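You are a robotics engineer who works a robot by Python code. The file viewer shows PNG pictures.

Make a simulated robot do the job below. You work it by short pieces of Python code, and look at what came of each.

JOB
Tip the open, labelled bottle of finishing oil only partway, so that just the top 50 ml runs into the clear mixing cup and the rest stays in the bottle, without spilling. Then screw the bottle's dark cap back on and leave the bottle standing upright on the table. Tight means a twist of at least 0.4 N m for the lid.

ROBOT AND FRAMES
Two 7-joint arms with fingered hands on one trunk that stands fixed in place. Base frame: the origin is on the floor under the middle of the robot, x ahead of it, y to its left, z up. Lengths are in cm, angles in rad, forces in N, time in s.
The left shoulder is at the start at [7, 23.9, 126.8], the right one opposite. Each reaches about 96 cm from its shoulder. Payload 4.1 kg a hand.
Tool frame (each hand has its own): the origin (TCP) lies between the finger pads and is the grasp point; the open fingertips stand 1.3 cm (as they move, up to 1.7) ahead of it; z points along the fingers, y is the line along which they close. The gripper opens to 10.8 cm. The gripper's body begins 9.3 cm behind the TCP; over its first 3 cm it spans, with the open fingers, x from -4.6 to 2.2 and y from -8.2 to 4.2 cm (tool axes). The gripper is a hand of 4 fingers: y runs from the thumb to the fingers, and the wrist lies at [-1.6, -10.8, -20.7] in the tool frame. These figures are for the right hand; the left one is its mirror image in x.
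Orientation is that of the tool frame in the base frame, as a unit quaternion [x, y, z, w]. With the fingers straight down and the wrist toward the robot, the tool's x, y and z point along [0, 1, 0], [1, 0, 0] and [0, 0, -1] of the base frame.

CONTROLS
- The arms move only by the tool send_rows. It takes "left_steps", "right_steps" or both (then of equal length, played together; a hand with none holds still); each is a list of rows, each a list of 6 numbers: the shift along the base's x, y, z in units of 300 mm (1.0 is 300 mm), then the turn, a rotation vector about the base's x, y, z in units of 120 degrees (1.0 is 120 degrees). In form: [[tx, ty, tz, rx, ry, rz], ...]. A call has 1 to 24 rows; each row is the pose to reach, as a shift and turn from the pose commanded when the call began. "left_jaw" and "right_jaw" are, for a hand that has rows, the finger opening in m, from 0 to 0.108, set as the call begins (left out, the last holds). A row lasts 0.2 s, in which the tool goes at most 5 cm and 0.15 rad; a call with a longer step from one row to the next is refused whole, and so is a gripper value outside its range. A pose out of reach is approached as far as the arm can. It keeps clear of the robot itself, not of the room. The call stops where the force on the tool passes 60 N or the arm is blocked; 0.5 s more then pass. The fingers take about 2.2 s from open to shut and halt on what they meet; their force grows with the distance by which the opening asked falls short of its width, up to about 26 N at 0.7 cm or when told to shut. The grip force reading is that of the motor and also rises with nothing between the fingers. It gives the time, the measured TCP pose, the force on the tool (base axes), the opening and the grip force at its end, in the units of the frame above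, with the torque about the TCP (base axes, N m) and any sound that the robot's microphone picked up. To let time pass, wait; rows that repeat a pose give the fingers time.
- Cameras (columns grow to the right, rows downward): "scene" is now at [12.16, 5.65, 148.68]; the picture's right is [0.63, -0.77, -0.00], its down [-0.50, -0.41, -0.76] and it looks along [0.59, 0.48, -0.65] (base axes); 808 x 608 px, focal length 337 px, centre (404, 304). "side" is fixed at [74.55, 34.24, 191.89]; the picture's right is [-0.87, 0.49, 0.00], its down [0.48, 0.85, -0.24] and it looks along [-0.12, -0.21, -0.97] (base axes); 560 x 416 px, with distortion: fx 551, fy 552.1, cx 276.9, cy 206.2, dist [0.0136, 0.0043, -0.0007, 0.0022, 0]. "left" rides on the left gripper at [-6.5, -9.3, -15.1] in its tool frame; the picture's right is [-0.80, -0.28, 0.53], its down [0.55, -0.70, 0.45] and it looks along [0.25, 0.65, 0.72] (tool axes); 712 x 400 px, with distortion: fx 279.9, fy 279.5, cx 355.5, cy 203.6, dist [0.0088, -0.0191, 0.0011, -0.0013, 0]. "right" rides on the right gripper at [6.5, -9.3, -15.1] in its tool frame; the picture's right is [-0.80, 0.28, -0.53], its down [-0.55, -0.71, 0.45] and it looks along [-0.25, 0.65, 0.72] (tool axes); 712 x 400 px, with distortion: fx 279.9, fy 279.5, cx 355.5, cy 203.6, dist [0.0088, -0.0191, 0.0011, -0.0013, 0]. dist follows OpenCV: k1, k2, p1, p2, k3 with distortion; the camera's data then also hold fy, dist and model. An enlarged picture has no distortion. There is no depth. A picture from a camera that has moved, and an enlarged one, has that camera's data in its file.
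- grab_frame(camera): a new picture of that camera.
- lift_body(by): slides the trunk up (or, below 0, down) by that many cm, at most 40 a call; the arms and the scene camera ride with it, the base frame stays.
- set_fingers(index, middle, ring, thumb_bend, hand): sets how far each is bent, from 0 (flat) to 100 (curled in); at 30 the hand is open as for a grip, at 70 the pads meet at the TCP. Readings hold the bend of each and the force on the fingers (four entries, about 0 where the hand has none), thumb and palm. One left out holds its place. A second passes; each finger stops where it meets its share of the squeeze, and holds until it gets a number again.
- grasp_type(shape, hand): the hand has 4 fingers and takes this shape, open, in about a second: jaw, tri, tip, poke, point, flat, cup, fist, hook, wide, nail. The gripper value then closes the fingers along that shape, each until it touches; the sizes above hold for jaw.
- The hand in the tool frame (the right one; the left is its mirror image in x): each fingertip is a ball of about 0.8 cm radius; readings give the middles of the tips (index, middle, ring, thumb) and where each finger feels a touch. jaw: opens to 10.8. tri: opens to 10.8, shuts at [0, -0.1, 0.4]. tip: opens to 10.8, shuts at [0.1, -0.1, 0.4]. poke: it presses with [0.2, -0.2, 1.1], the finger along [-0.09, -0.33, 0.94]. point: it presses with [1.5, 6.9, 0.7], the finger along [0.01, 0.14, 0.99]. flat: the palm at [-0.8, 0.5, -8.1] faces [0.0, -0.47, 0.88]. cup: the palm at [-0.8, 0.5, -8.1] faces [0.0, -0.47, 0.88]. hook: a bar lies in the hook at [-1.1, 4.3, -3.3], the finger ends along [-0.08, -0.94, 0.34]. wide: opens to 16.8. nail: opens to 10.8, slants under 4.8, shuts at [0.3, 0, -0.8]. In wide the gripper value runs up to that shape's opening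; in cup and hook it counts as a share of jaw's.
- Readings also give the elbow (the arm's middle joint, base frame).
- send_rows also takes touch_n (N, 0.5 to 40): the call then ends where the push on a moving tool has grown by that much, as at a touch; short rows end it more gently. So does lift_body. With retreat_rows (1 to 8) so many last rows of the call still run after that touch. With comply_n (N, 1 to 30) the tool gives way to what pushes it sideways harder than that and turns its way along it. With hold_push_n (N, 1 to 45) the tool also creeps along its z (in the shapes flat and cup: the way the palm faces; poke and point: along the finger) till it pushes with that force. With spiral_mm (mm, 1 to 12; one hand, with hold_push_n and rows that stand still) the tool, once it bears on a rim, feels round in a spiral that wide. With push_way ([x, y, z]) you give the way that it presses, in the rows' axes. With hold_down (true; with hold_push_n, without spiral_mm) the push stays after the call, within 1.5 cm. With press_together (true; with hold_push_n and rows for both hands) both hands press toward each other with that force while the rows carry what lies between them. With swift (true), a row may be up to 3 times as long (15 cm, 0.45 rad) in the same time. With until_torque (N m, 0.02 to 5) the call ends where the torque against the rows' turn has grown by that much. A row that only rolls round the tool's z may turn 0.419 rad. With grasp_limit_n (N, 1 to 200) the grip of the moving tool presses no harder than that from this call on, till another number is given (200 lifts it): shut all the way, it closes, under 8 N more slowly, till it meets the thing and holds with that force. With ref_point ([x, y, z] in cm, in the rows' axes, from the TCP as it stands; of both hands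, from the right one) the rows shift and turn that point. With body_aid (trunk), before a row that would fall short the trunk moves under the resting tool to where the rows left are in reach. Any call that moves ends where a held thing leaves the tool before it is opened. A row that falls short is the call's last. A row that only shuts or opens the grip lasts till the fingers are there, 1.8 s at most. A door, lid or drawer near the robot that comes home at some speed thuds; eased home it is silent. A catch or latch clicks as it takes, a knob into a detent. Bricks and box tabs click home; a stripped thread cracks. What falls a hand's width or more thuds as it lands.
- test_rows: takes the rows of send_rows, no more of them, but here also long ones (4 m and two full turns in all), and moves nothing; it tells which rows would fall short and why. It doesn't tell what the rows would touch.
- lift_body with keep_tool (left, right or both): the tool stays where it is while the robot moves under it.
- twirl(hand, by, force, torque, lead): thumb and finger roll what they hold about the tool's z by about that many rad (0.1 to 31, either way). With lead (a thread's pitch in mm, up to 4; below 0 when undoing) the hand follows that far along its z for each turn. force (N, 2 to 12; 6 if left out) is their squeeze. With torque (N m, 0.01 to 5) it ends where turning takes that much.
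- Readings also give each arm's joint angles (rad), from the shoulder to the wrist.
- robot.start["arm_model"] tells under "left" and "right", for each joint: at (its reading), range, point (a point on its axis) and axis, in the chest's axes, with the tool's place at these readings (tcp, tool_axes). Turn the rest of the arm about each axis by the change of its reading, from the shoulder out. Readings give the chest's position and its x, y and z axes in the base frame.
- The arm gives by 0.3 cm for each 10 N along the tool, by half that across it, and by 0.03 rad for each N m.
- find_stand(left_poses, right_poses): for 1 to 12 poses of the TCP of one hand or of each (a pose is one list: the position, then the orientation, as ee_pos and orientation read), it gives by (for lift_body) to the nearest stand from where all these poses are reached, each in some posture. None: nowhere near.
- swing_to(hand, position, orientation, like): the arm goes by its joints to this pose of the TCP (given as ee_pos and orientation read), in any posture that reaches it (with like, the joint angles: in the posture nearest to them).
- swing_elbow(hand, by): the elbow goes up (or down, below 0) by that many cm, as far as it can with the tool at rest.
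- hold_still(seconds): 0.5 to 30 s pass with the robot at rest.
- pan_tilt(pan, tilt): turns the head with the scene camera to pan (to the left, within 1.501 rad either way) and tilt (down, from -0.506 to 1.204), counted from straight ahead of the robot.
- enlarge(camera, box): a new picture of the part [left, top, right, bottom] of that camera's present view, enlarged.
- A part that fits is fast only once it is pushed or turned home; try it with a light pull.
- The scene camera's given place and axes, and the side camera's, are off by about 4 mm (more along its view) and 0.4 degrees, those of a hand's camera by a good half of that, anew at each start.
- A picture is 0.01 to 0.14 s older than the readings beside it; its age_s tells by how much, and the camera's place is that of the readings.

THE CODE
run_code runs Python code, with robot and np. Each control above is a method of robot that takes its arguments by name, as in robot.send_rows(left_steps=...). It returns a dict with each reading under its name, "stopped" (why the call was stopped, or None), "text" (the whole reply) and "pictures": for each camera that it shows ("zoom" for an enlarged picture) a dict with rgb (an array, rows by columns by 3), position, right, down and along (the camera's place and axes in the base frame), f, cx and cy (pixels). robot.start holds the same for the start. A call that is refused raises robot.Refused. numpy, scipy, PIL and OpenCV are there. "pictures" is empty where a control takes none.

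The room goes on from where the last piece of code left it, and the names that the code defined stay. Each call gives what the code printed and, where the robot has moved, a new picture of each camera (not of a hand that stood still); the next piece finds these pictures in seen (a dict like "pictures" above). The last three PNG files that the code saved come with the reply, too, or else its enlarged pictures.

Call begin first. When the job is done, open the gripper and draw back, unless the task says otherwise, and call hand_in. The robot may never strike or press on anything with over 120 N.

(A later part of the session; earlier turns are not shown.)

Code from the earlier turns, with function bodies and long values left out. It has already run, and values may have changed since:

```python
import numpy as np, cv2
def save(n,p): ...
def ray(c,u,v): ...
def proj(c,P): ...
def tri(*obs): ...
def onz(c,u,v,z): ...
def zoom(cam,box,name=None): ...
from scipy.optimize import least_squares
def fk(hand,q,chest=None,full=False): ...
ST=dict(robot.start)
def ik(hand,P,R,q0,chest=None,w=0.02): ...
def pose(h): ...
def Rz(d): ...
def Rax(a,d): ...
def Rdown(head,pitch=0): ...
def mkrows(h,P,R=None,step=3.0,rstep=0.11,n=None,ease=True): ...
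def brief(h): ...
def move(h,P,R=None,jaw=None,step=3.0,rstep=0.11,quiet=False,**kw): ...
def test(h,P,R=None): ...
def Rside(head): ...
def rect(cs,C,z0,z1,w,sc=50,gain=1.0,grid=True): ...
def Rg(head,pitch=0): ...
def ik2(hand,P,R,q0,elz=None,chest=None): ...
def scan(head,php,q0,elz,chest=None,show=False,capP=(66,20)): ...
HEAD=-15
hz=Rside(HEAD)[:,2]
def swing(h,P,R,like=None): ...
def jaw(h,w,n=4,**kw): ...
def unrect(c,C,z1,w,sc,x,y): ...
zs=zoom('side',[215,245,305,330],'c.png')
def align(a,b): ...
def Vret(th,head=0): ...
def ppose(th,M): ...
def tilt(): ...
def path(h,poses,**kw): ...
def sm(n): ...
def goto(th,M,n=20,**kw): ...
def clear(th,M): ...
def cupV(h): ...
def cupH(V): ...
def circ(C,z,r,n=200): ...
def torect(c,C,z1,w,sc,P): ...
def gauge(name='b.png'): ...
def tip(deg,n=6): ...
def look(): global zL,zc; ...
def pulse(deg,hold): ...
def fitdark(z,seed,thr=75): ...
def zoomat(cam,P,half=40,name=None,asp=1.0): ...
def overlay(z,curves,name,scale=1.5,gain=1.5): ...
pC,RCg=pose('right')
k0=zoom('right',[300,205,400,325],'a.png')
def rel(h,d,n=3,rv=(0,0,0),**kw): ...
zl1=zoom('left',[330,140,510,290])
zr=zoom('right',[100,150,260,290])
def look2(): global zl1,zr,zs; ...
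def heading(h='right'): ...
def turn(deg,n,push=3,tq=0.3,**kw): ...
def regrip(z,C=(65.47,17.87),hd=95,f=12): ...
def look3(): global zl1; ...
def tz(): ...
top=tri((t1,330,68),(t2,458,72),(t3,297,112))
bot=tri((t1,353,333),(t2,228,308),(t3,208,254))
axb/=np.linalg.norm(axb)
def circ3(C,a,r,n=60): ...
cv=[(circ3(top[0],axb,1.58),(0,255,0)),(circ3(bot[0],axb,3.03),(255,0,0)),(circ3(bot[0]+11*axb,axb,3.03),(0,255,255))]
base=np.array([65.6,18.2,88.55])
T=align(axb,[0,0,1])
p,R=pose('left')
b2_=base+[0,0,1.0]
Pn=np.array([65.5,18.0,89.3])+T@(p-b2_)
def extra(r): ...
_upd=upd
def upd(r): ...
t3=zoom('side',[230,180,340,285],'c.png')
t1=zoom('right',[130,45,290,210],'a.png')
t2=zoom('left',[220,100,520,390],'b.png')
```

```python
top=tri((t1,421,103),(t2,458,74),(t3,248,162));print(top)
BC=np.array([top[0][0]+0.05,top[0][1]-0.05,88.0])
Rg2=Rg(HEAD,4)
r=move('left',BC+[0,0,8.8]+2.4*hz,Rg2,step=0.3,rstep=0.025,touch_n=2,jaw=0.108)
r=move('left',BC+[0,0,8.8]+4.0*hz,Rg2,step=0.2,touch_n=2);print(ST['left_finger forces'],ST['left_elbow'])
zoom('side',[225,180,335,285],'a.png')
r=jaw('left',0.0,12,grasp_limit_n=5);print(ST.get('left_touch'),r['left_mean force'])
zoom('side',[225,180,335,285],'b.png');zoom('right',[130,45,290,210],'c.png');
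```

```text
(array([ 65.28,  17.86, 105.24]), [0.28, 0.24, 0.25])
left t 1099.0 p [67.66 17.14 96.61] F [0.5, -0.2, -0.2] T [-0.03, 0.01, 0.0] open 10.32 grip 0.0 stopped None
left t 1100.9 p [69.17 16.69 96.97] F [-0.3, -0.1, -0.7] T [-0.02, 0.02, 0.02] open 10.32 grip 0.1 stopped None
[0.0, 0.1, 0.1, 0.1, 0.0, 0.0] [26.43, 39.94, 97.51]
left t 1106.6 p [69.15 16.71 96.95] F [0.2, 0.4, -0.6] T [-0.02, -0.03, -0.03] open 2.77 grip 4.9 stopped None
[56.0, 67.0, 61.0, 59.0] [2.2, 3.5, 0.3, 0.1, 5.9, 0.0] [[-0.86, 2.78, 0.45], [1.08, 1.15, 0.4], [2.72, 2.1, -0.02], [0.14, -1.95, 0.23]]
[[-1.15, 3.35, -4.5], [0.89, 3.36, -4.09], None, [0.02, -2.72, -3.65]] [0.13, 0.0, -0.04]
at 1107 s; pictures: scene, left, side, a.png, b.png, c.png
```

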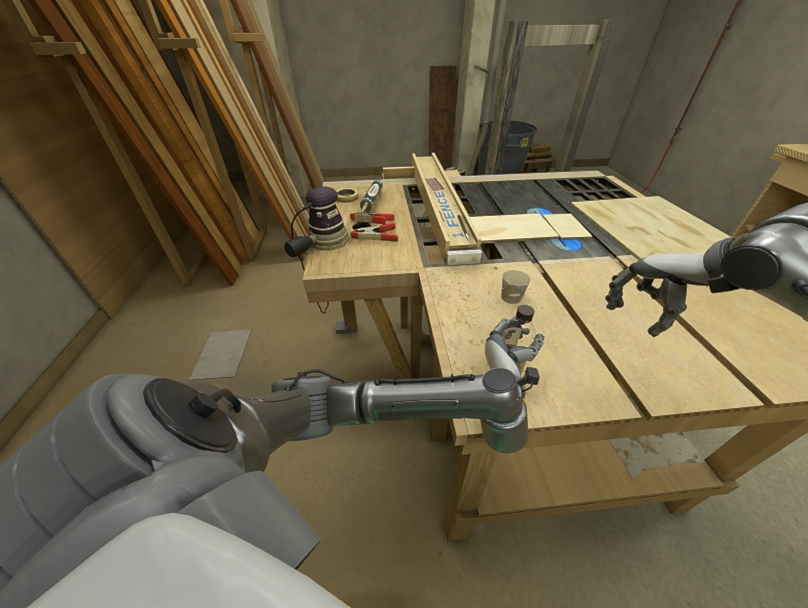

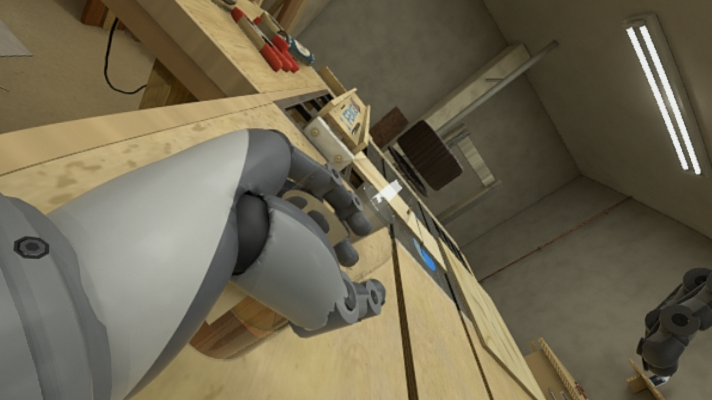

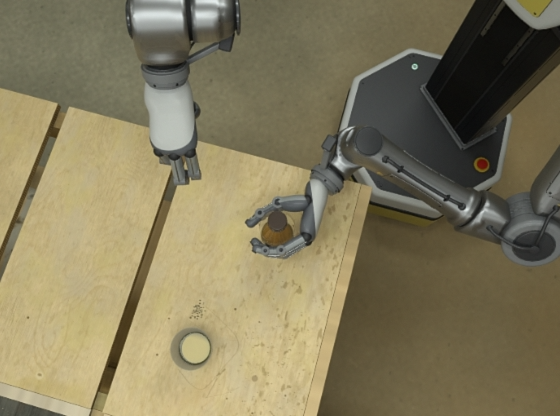

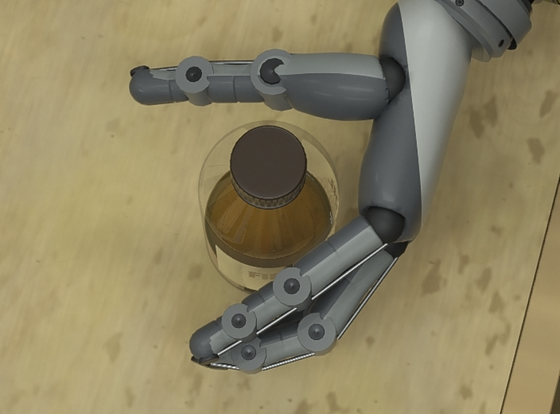

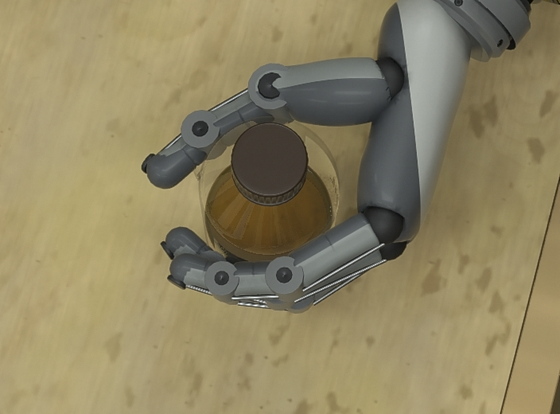

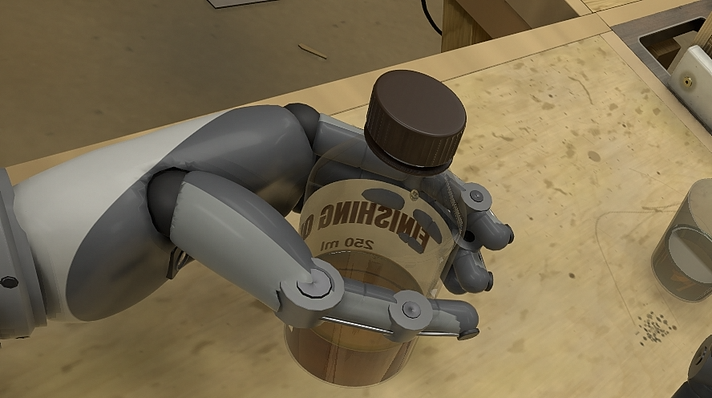

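```python
r=jaw('left',0.0,6,grasp_limit_n=14);print(ST.get('left_touch'),r['left_mean force'])
r=jaw('left',0.0,8,grasp_limit_n=25);print(ST.get('left_touch'),r['left_mean force'])
r=rel('left',[0,0,-0.2],4);r=upd(robot.hold_still(seconds=2));print(r['left_mean force'],r['left_ft_torque'])
r=upd(robot.hold_still(seconds=5));print(r['left_mean force'],r['left_ft_torque'],ST['left_finger forces'],ST['left_touch'])
t3=zoom('side',[225,180,335,285],'b.png');t1=zoom('right',[130,45,290,210],'c.png');t2=zoom('left',[340,95,510,225],'a.png')
```

```text
left t 1108.3 p [69.15 16.71 96.95] F [0.5, -0.2, -0.1] T [0.02, -0.03, -0.03] open 2.77 grip 14.0 stopped None
[57.0, 69.0, 63.0, 60.0] [10.6, 6.0, 1.8, 0.0, 17.4, 0.0] [[-0.82, 2.64, 0.39], [0.94, 1.05, 0.27], [2.71, 1.88, -0.1], [-0.03, -1.77, 0.17]]
[[-1.1, 3.39, -4.47], [0.93, 3.13, -2.59], [2.91, 3.03, -2.43], [0.04, -2.6, -3.41]] [0.2, 0.07, -0.02]
left t 1110.4 p [69.15 16.72 96.94] F [0.8, -0.5, 0.8] T [0.02, -0.05, -0.02] open 2.72 grip 24.6 stopped None
[60.0, 70.0, 64.0, 59.0] [17.7, 10.4, 3.6, 0.0, 31.0, 0.0] [[-0.87, 2.3, 0.13], [0.96, 0.87, 0.1], [2.67, 1.73, -0.06], [0.05, -1.58, 0.17]]
[[-1.13, 3.41, -4.39], [0.94, 3.43, -4.21], [2.9, 2.96, -2.5], [0.03, -2.47, -2.86]] [0.18, 0.1, -0.1]
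left t 1111.7 p [69.2  16.79 96.93] F [0.5, -0.5, 6.4] T [0.08, 0.11, 0.02] open 2.69 grip 24.8 stopped None
[0.11, -0.77, 5.31] [0.06, 0.07, -0.01]
[0.14, -0.79, 5.15] [0.06, 0.09, 0.0] [16.1, 11.0, 3.9, 0.1, 30.2, 0.0] [[-1.05, 3.31, -4.36], [0.8, 2.93, -2.61], [2.87, 3.05, -2.48], [-0.03, -2.46, -2.97]]
at 1119 s; pictures: scene, side, b.png, c.png, a.png
```

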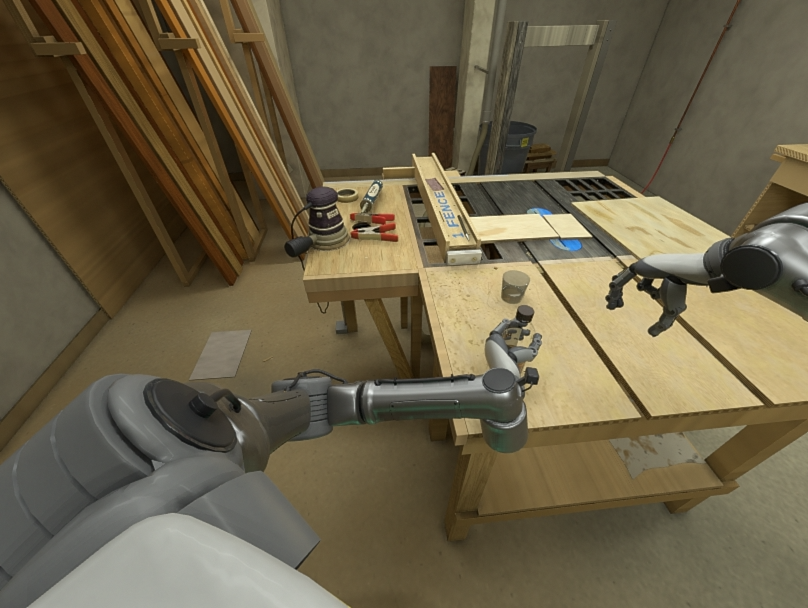

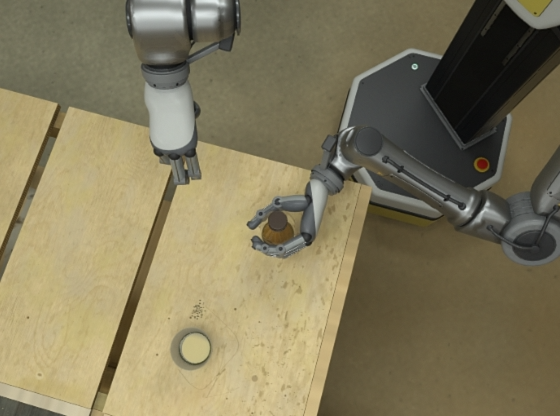

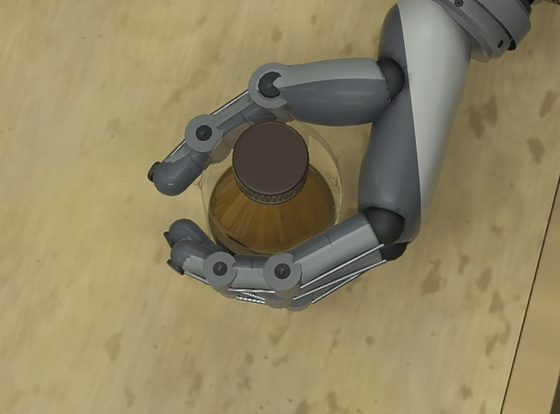

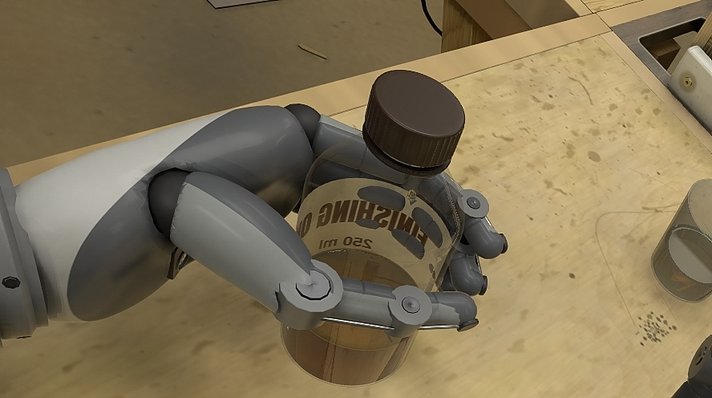

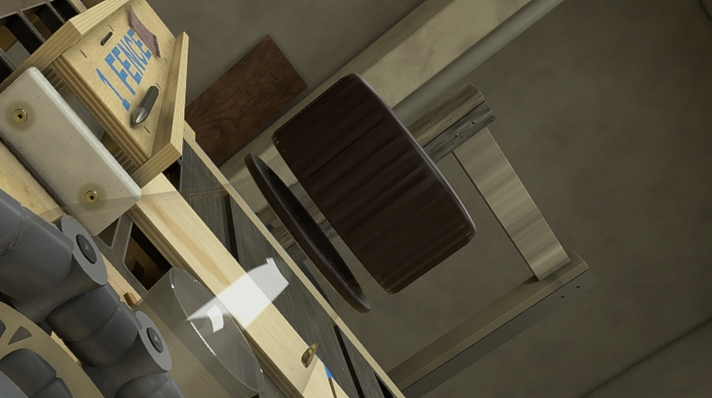

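```python
top=tri((t1,414,104),(t2,413,156),(t3,271,157));print(top)
C2=top[0][:2]+np.array([0.05,0.1])
r=upd(robot.grasp_type(shape='tip',hand='right'))
r=jaw('right',0.031,6)
r=jaw('right',0.055,6)
RS=Rdown(80)
r=move('right',np.r_[C2,110],RS,step=2)
r=move('right',np.r_[C2,104.6],RS,step=0.6,touch_n=2.5);print(ST['right_fingertips'],ST['right_joint angles'])
N=np.r_[C2,103]
def look2():
    global zl1,zr,zs
    zl1=zoom('left',[340,75,530,245]);save('a.png',rect([zl1],N[:2],101.5,107.5,4.5,100,1.8))
    zr=zoom('right',[290,195,410,345],'b.png')
    zs=zoomat('scene',N+[0,0,2],26);save('c.png',rect([zs],N[:2],100,108,5,80,1.8))
look2()
```

```text
(array([ 64.99,  17.81, 105.26]), [0.28, 0.15, 0.26])
right t 1123.7 p [ 72.23   1.93 108.13] F [-0.3, -0.2, 0.3] T [0.01, -0.01, -0.02] open 2.88 grip 0.0 stopped None
[58.0, 93.0, 95.0, 60.0] [0.0, 0.0, 0.1, 0.0, 0.1, 0.0] [[-0.06, 2.29, 0.41], [-0.99, -0.34, -5.05], [-2.63, -0.81, -5.95], [-0.06, -2.31, 0.4]]
right t 1126.0 p [ 72.23   1.94 108.13] F [-1.0, -1.1, 0.3] T [-0.04, -0.01, 0.01] open 5.44 grip 0.0 stopped None
[49.0, 93.0, 95.0, 51.0] [0.0, 0.0, 0.1, 0.0, 0.0, 0.1] [[0.08, 3.54, 0.32], [-0.99, -0.34, -5.05], [-2.63, -0.81, -5.95], [-0.33, -3.61, 0.28]]
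right t 1128.5 p [ 64.94  17.93 110.03] F [-0.3, 0.0, 0.6] T [-0.01, 0.02, 0.0] open 5.44 grip 0.1 stopped None
right t 1131.2 p [ 64.96  18.06 104.55] F [0.3, 0.3, -0.1] T [0.02, 0.01, 0.01] open 5.44 grip 0.1 stopped None
[[0.08, 3.54, 0.32], [-0.99, -0.34, -5.05], [-2.63, -0.81, -5.95], [-0.33, -3.61, 0.28]] [1.36, 0.291, -1.079, 1.414, 1.384, -1.077, -0.086]
at 1131 s; pictures: scene, right, side, a.png, b.png, c.png
```

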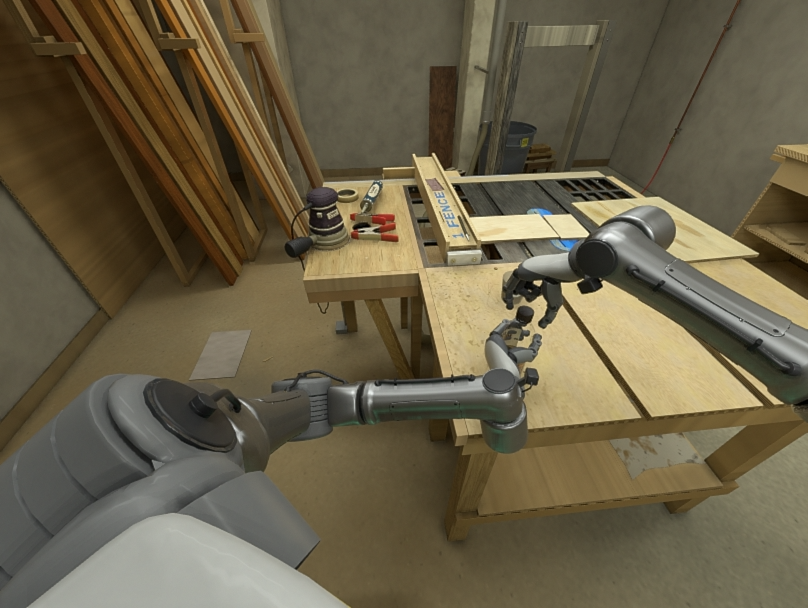

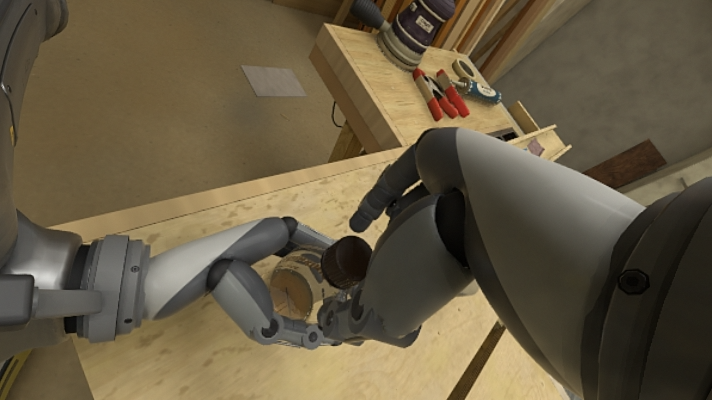

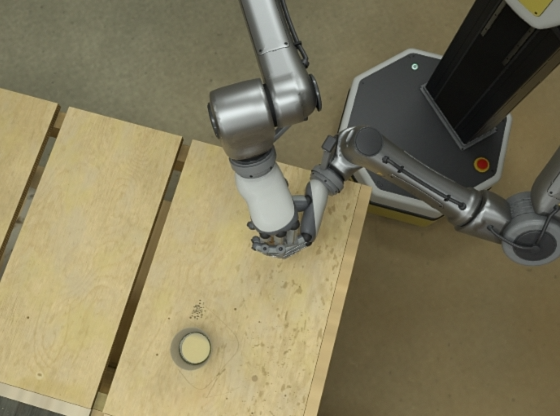

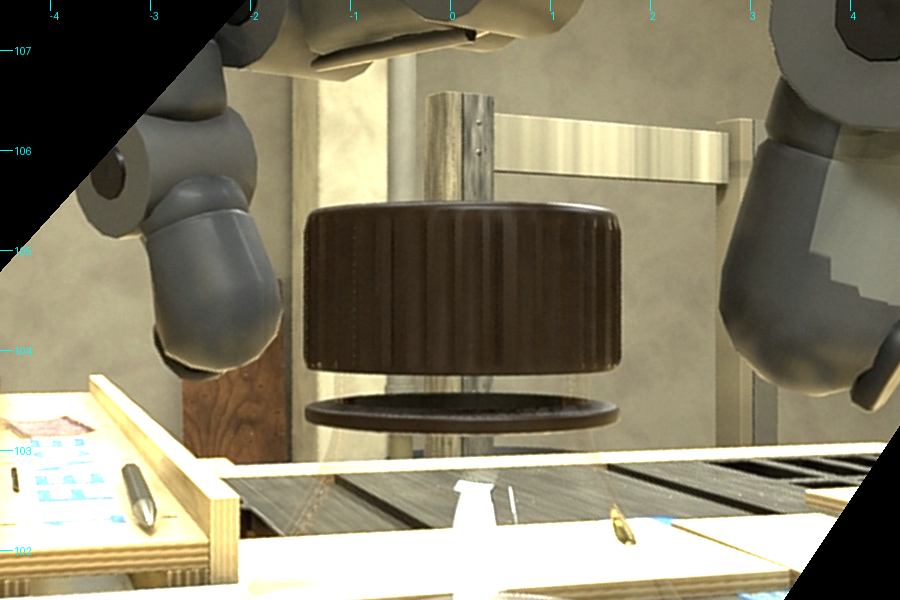

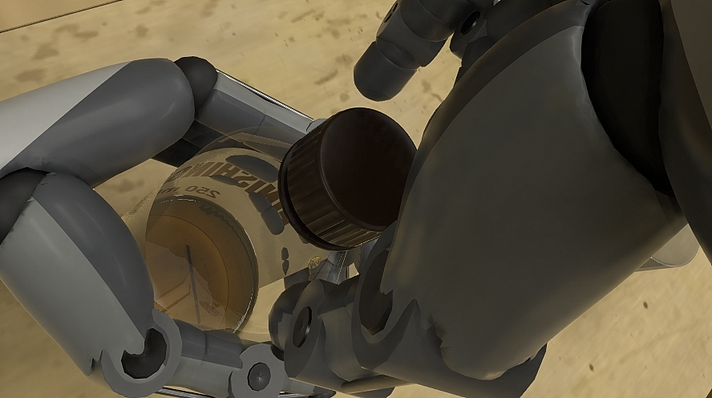

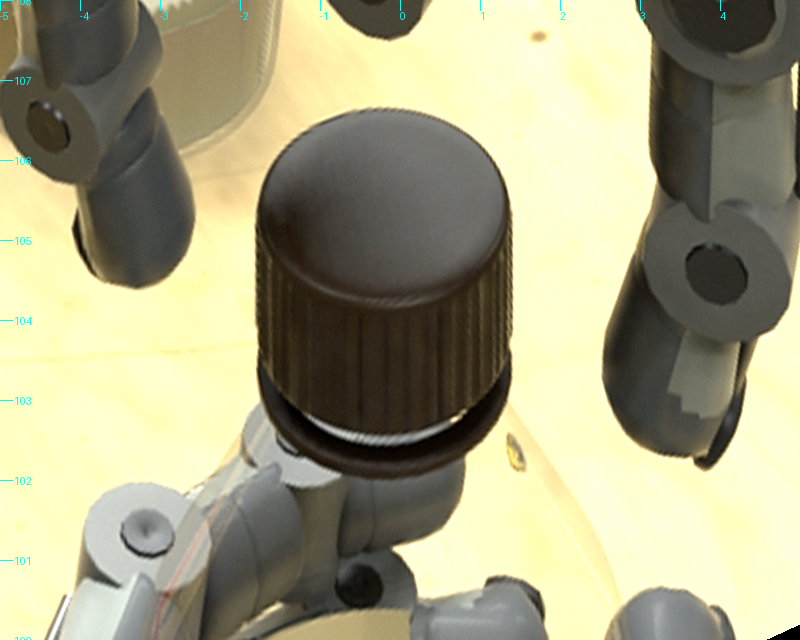

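```python
def capfit(z,pts,p,R,zt,r=1.53):
    Q=[]
    for u,v in pts:
        o,d=ray(z,u,v);o=R.T@(o-p);d=R.T@d;Q.append((o+d*(zt-o[2])/d[2])[:2])
    Q=np.array(Q);s=least_squares(lambda c:np.linalg.norm(Q-c[:2],axis=1)-c[2],[0,0,r]);return s.x,np.abs(s.fun).max()
save('a.png',cv2.resize(np.clip(k0['rgb'][90:290,240:460]*3.0,0,255).astype(np.uint8),None,fx=4,fy=4,interpolation=cv2.INTER_CUBIC))
save('b.png',cv2.resize(np.clip(zr['rgb'][80:280,240:460]*3.0,0,255).astype(np.uint8),None,fx=4,fy=4,interpolation=cv2.INTER_CUBIC))
```

```text
at 1131 s; pictures: a.png, b.png
```

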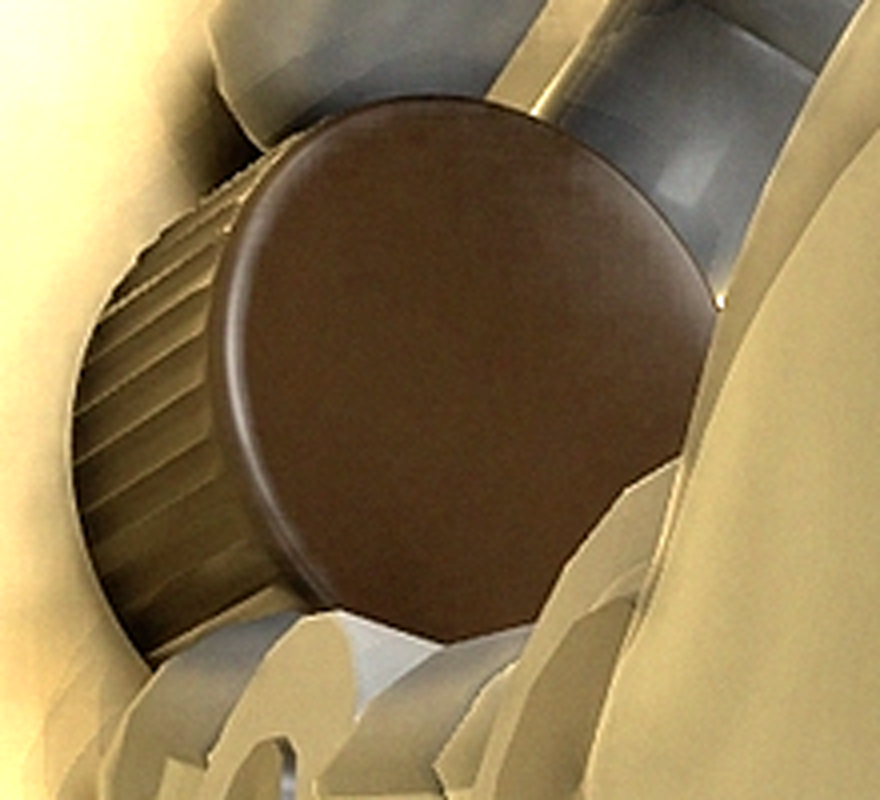

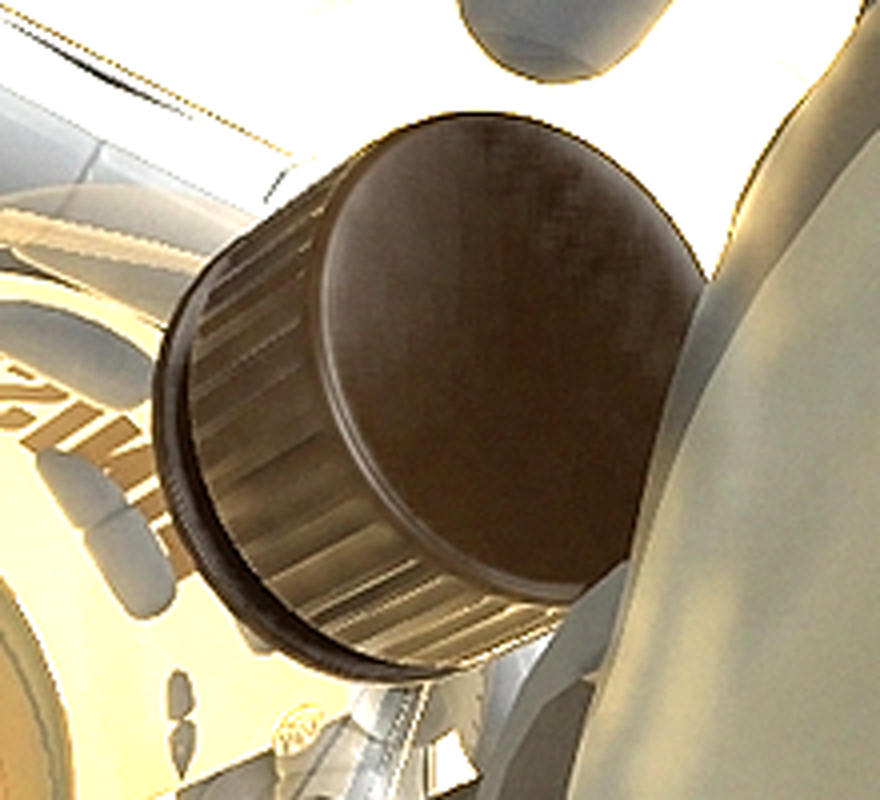

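```python
f0=capfit(k0,[(240+x/4,90+y/4) for x,y in [(209,370),(222,260),(290,145),(430,96),(560,130),(660,215),(718,310),(240,510),(300,595)]],pC,RCg,-0.15)
p,R=pose('right')
f1=capfit(zr,[(240+x/4,80+y/4) for x,y in [(308,300),(330,205),(400,130),(480,113),(600,155),(705,280),(335,430),(400,535),(480,590),(550,605)]],p,R,-0.5)
print(f0,f1)
ct=f1[0][:2]-f0[0][:2]+np.array([-0.17,-0.03]);print('cap in tool',ct)
C2=(p+R@np.r_[ct,0])[:2];print(C2)
cap_t=np.array([-0.06,0,0])
r=rel('right',R@(np.r_[ct,0]-cap_t)+[0,0,0.08])
r=jaw('right',0.0,8,grasp_limit_n=4)
r=jaw('right',0.0,8,grasp_limit_n=8);print(r['right_mean force'],ST['right_touch'])
def step(deg,n=2):
    p,R=pose('right')
    r=upd(robot.send_rows(right_steps=[[0,0,0,0,0,deg/120*s] for s in np.arange(1,n+1)/n],ref_point=(R@cap_t).tolist()))
    print(round(heading(),1),'Tz',r['right_ft_torque'][2],r['left_ft_torque'][2],'F',ST['right_wrist_force'],ST['right_finger forces'],ST['right_opening'],ST['right_fingertips'][0],ST['right_fingertips'][3],ST.get('right_touch'),r['stopped']);return r
for i in range(5): r=step(-3)
print(tz())
look2()
```

```text
(array([ 0.155, -0.011,  1.569]), np.float64(0.020274247480444707)) (array([0.063, 0.121, 1.565]), np.float64(0.024722164597359653))
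cap in tool [-0.261  0.101]
[65.235 18.114]
right t 1132.3 p [ 65.29  18.01 104.61] F [0.3, 0.5, 0.1] T [-0.01, 0.01, 0.0] open 5.44 grip 0.0 stopped None
right t 1135.8 p [ 65.34  18.16 104.55] F [-0.1, 1.6, 1.1] T [0.0, -0.01, -0.02] open 2.72 grip 4.0 stopped None
[60.0, 98.0, 100.0, 59.0] [4.9, 0.0, 0.1, 0.1, 3.0, 0.0] [[0.02, 1.98, 0.38], [-0.91, -0.41, -5.92], [-2.66, -0.74, -6.7], [-0.11, -2.34, 0.3]]
right t 1138.6 p [ 65.26  18.01 104.57] F [-0.1, 2.1, 0.9] T [-0.01, -0.03, 0.03] open 2.64 grip 8.0 stopped None
[60.0, 100.0, 100.0, 59.0] [8.1, 0.0, 0.0, 0.1, 6.0, 0.1] [[0.02, 1.98, 0.38], [-0.91, -0.38, -6.3], [-2.81, -0.58, -7.02], [-0.14, -2.2, 0.21]]
[0.05, 1.41, -0.13] [[0.02, 1.5, 0.4], None, None, [-0.14, -1.55, 0.29]]
77.7 Tz 0.08 0.02 F [1.0, 0.9, 0.1] [8.5, 0.1, 0.0, 0.0, 6.9, 0.0] 2.51 [-0.02, 1.97, 0.45] [-0.14, -2.2, 0.21] [[0.01, 1.51, 0.5], None, None, [-0.14, -1.61, 0.29]] None
74.6 Tz 0.13 0.02 F [1.3, 2.7, 0.1] [9.3, 0.0, 0.1, 0.1, 6.8, 0.0] 2.61 [0.1, 2.03, 0.48] [-0.14, -2.2, 0.21] [[-0.02, 1.6, 0.42], None, None, [0.02, -1.6, 0.27]] None
71.7 Tz 0.17 -0.06 F [1.3, 1.6, 0.3] [9.4, 0.1, 0.1, 0.0, 7.2, 0.0] 2.64 [0.1, 2.03, 0.48] [-0.14, -2.2, 0.21] [[-0.03, 1.57, 0.51], None, None, [-0.06, -1.62, 0.33]] None
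68.8 Tz 0.16 -0.03 F [-0.2, 2.0, 0.7] [10.4, 0.0, 0.1, 0.0, 6.4, 0.0] 2.64 [0.1, 2.03, 0.48] [-0.14, -2.2, 0.21] [[0.01, 1.65, 0.52], None, None, [-0.1, -1.61, 0.28]] None
65.5 Tz 0.13 -0.03 F [-1.3, 2.8, 0.0] [9.9, 0.1, 0.0, 0.0, 5.8, 0.0] 2.42 [0.02, 2.1, 0.47] [-0.1, -2.13, 0.29] [[-0.1, 1.65, 0.47], None, None, [-0.25, -1.48, 0.29]] None
[ 0.137 -0.033]
at 1145 s; pictures: scene, right, side, a.png, b.png, c.png
```

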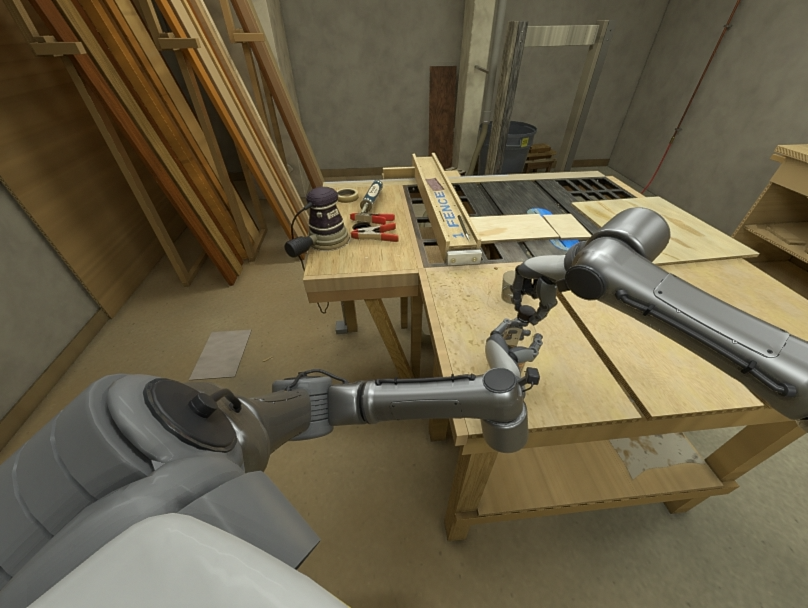

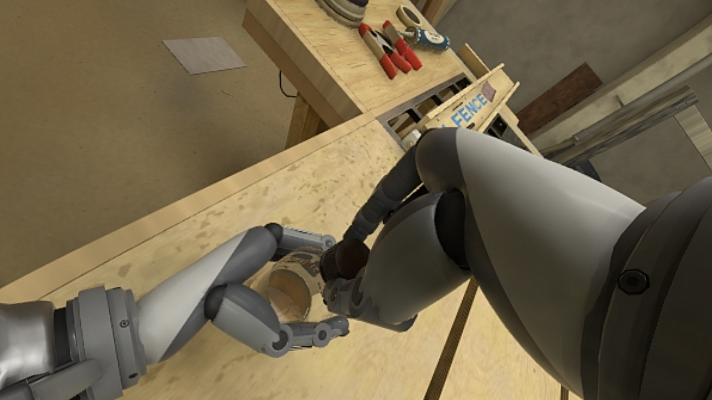

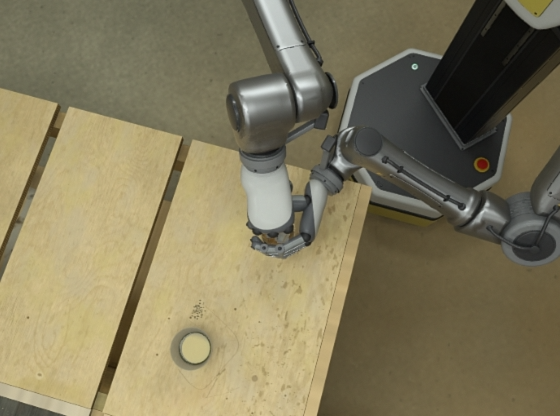

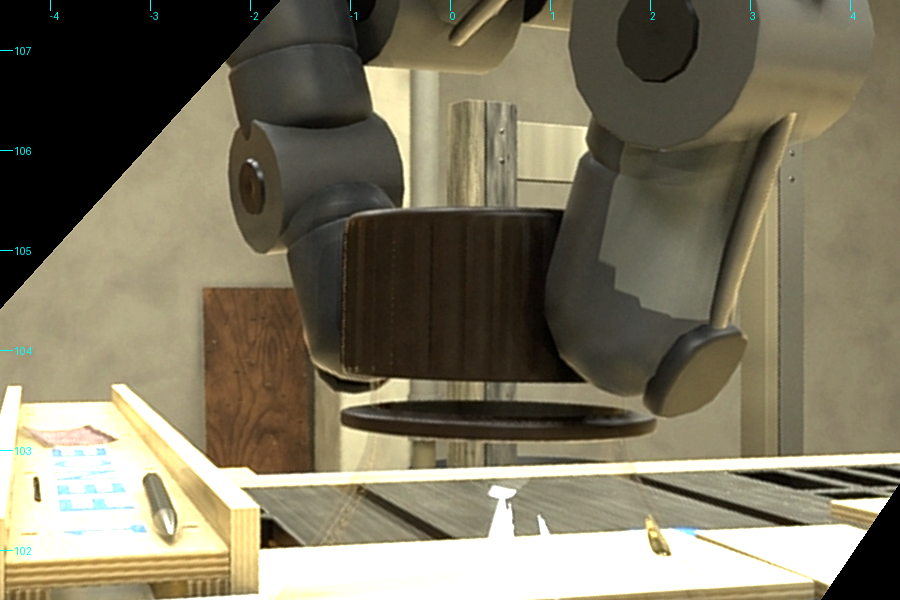

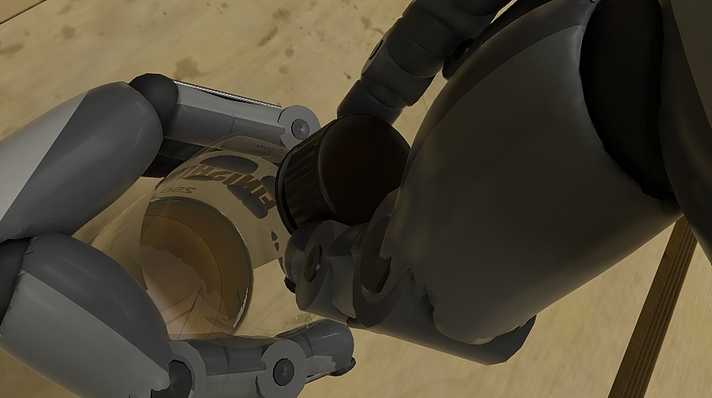

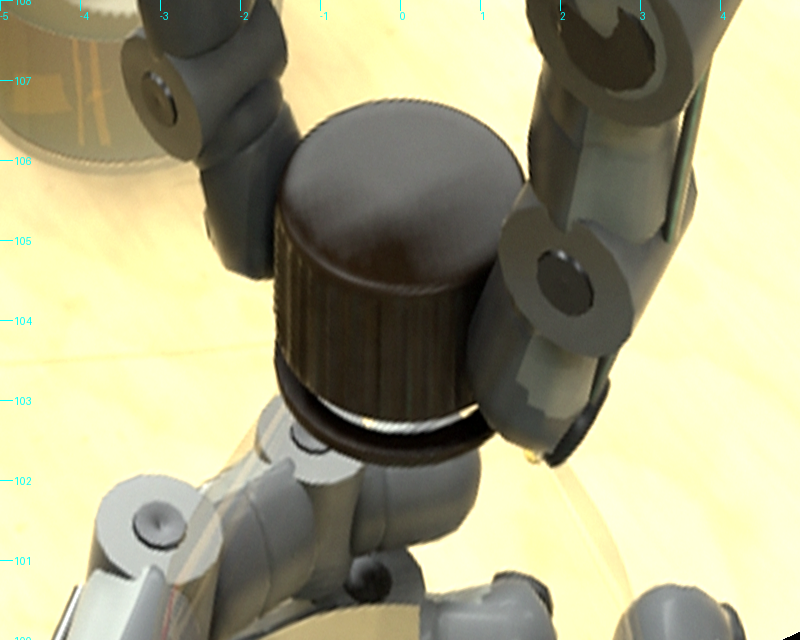

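```python
r=jaw('right',0.05,6)
r=upd(robot.hold_still(seconds=1));print(r['left_mean force'])
r=rel('left',[0,0,-0.2],4);r=upd(robot.hold_still(seconds=2));print(r['left_mean force'],r['left_ft_torque'])
def capimg(name='b.png'):
    global zr
    zr=zoom('right',[290,195,410,345])
    save(name,cv2.resize(np.clip(zr['rgb'][80:280,240:460]*3.0,0,255).astype(np.uint8),None,fx=4,fy=4,interpolation=cv2.INTER_CUBIC))
def capover(name='b.png',zt=None):
    global zr
    zr=zoom('right',[290,195,410,345]);p,R=pose('right');zt=p[2]-105.05
    im=cv2.resize(np.clip(zr['rgb'][80:280,240:460]*3.0,0,255).astype(np.uint8),None,fx=4,fy=4,interpolation=cv2.INTER_CUBIC)
    off=f0[0][:2]-np.array([-0.17,-0.03])
    pts=p+(circ(cap_t[:2]+off,zt,1.567,60))@R.T
    for q in (proj(zr,pts)-[240,80])*4: cv2.circle(im,(int(q[0]),int(q[1])),2,(0,255,0),-1)
    save(name,im)
RS=Rdown(75)
r=move('right',np.r_[65.2,18.05,104.62]-RS@cap_t,RS)
capover()
zl1=zoom('left',[340,75,530,245]);save('a.png',rect([zl1],N[:2],101.5,107.5,4.5,100,2.5))
```

```text
right t 1147.6 p [ 65.24  17.95 104.72] F [0.8, -0.4, -1.0] T [-0.03, 0.04, 0.01] open 4.98 grip 0.0 stopped None
[51.0, 93.0, 95.0, 53.0] [0.0, 0.0, 0.0, 0.0, 0.0, 0.1] [[-0.02, 3.3, 0.33], [-0.82, -0.39, -5.11], [-2.77, -0.8, -6.01], [-0.33, -3.28, 0.37]]
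[0.11, -0.69, 5.03]
left t 1149.9 p [69.19 16.84 96.84] F [-1.6, -0.2, 8.0] T [0.08, 0.2, 0.0] open 2.75 grip 25.6 stopped None
[-0.7, -0.64, 8.44] [0.06, 0.17, 0.05]
right t 1152.8 p [ 65.21  18.13 104.52] F [-0.9, 0.2, 0.2] T [0.0, -0.01, -0.03] open 4.98 grip 0.1 stopped None
at 1153 s; pictures: scene, right, side, b.png, a.png
```

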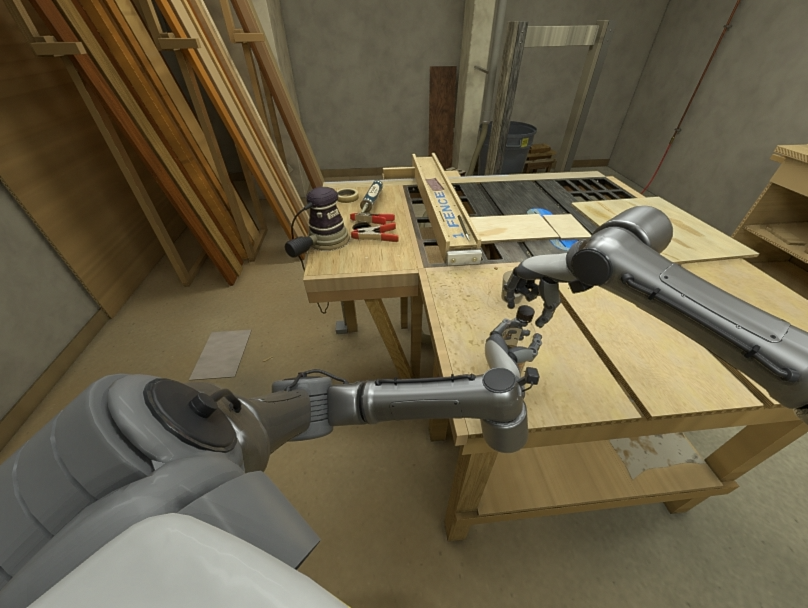

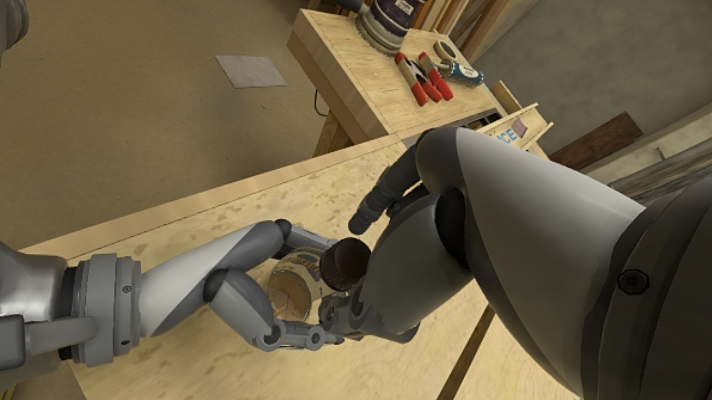

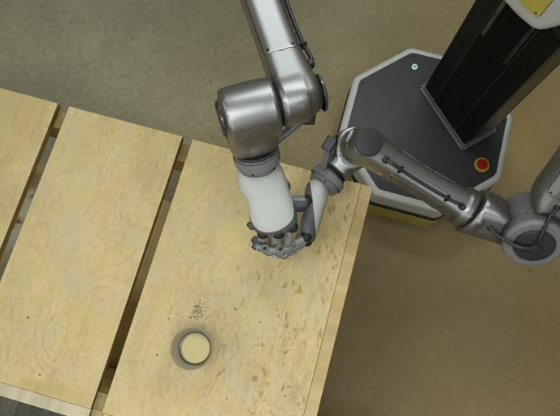

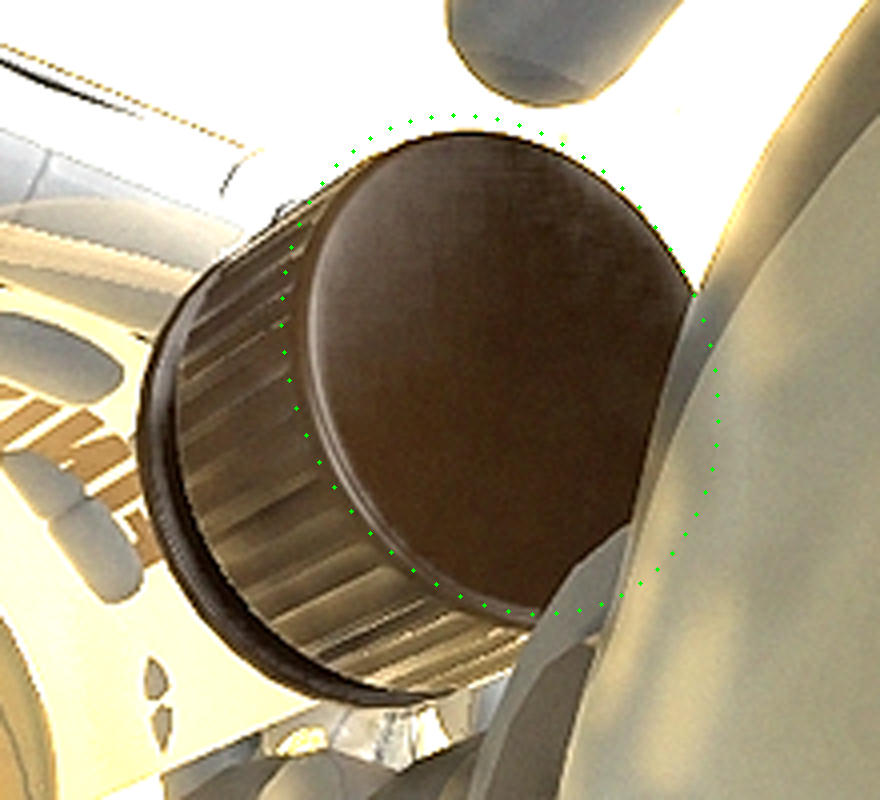

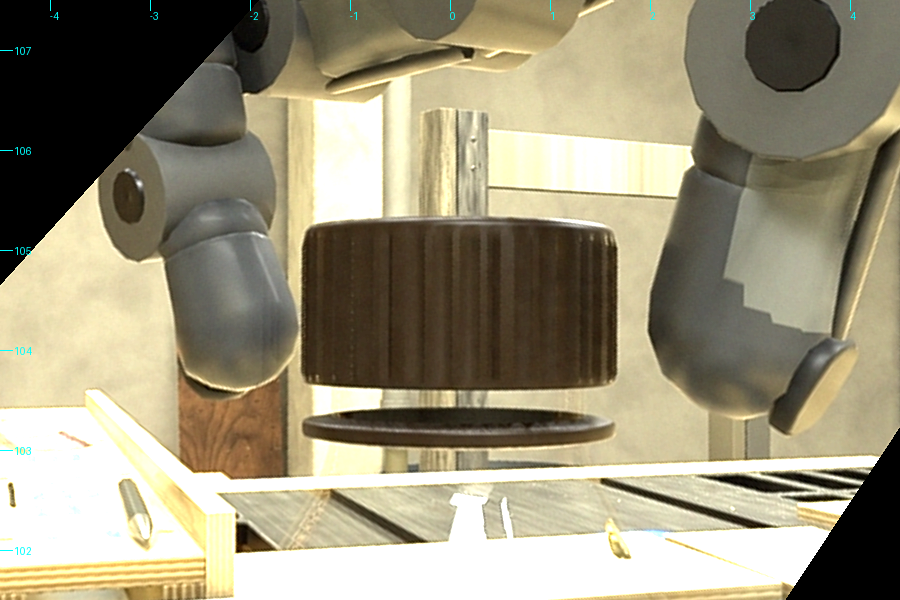

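```python
knurl0=rect([zl1],N[:2],102.5,106,2.2,200,3.0,grid=False)
p,R=pose('right')
r=rel('right',-0.1*R[:,1]+[0,0,0.08])
r=jaw('right',0.0,8,grasp_limit_n=5);print(r['right_mean force'])
r=jaw('right',0.0,6,grasp_limit_n=15);print(r['right_mean force'])
r=jaw('right',0.0,8,grasp_limit_n=200);print(r['right_mean force'],ST['right_touch'])
hist=[]
for i in range(12):
    r=step(-2.5 if i<3 else -2);hist.append(r['right_ft_torque'][2])
    F=np.array(r['right_wrist_force'])
    if r['stopped'] or hist[-1]>0.58 or np.hypot(F[0],F[1])>5: break
    if len(hist)>=5 and hist[-1]+hist[-2]<=hist[-3]+hist[-4]+0.01: break
    if len(hist)>=2 and hist[-1]<max(hist)-0.09: break
r=step(4)
r=jaw('right',0.0,4,grasp_limit_n=8)
r=jaw('right',0.05,6)
capover()
zl1=zoom('left',[340,75,530,245]);knurl1=rect([zl1],N[:2],102.5,106,2.2,200,3.0,grid=False)
save('a.png',np.vstack([knurl0,knurl1]))
```

```text
right t 1153.9 p [ 65.21  18.07 104.63] F [0.2, 0.3, 0.4] T [0.0, 0.01, -0.02] open 4.98 grip 0.1 stopped None
right t 1156.8 p [ 65.21  18.11 104.62] F [0.2, 1.1, 0.0] T [0.04, -0.01, -0.01] open 2.7 grip 4.9 stopped None
[59.0, 99.0, 100.0, 60.0] [5.4, 0.1, 0.0, 0.0, 3.8, 0.1] [[-0.1, 2.07, 0.45], [-0.97, -0.36, -6.1], [-2.67, -0.5, -6.94], [-0.16, -2.22, 0.3]]
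[0.05, 0.72, 0.0]
right t 1158.5 p [ 65.21  18.1  104.62] F [-0.1, 0.9, 0.1] T [0.0, 0.02, 0.0] open 2.51 grip 15.5 stopped None
[60.0, 100.0, 100.0, 61.0] [14.4, 0.0, 0.0, 0.0, 13.4, 0.0] [[-0.1, 2.07, 0.45], [-0.91, -0.3, -6.26], [-2.79, -0.38, -7.04], [-0.17, -2.11, 0.34]]
[0.08, 1.5, 0.04]
right t 1160.6 p [ 65.26  18.09 104.64] F [0.1, 1.5, 0.8] T [0.06, -0.01, -0.01] open 2.38 grip 19.8 stopped None
[60.0, 100.0, 100.0, 61.0] [15.9, 0.1, 0.0, 0.0, 14.1, 0.0] [[0.0, 2.0, 0.5], [-0.9, -0.23, -6.23], [-2.62, -0.41, -7.08], [-0.17, -2.11, 0.34]]
[-0.51, 1.56, 0.4] [[0.02, 1.61, 0.44], None, None, [-0.06, -1.48, 0.3]]
72.2 Tz 0.0 -0.08 F [-9.0, 0.4, 0.1] [17.0, 0.1, 0.0, 0.0, 14.5, 0.0] 2.61 [1.12, 1.14, 0.36] [0.04, -1.68, 0.24] [[0.51, 0.86, 0.32], None, None, [-0.14, -1.07, 0.2]] None
76.7 Tz 0.03 0.09 F [-1.9, 1.7, -0.1] [2.2, 0.0, 0.0, 0.0, 0.1, 0.0] 0.37 [0.18, 0.25, 0.39] [-0.04, -1.45, 0.23] [[-0.41, 0.24, 0.56], None, None, None] stopped in row 2 (right hand): the held thing left the tool; the commanded pose is now the measured one
right t 1164.1 p [ 65.    17.97 104.82] F [-0.8, 0.0, -0.1] T [0.0, 0.02, 0.0] open 0.0 grip 9.0 stopped None
[70.0, 96.0, 98.0, 70.0] [0.1, 0.0, 0.0, 0.0, 0.0, 0.1] [[0.49, 0.24, 0.4], [-0.98, -0.46, -5.61], [-2.63, -0.73, -6.41], [0.15, -0.85, 0.36]]
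right t 1166.6 p [ 65.01  17.99 104.81] F [-0.9, 0.1, -0.3] T [-0.03, 0.01, 0.0] open 5.05 grip 0.2 stopped None
[51.0, 93.0, 95.0, 52.0] [0.1, 0.0, 0.1, 0.0, 0.1, 0.0] [[0.03, 3.27, 0.43], [-0.95, -0.4, -5.11], [-2.69, -0.83, -5.92], [-0.28, -3.27, 0.27]]
at 1167 s; pictures: scene, left, side, b.png, a.png
```

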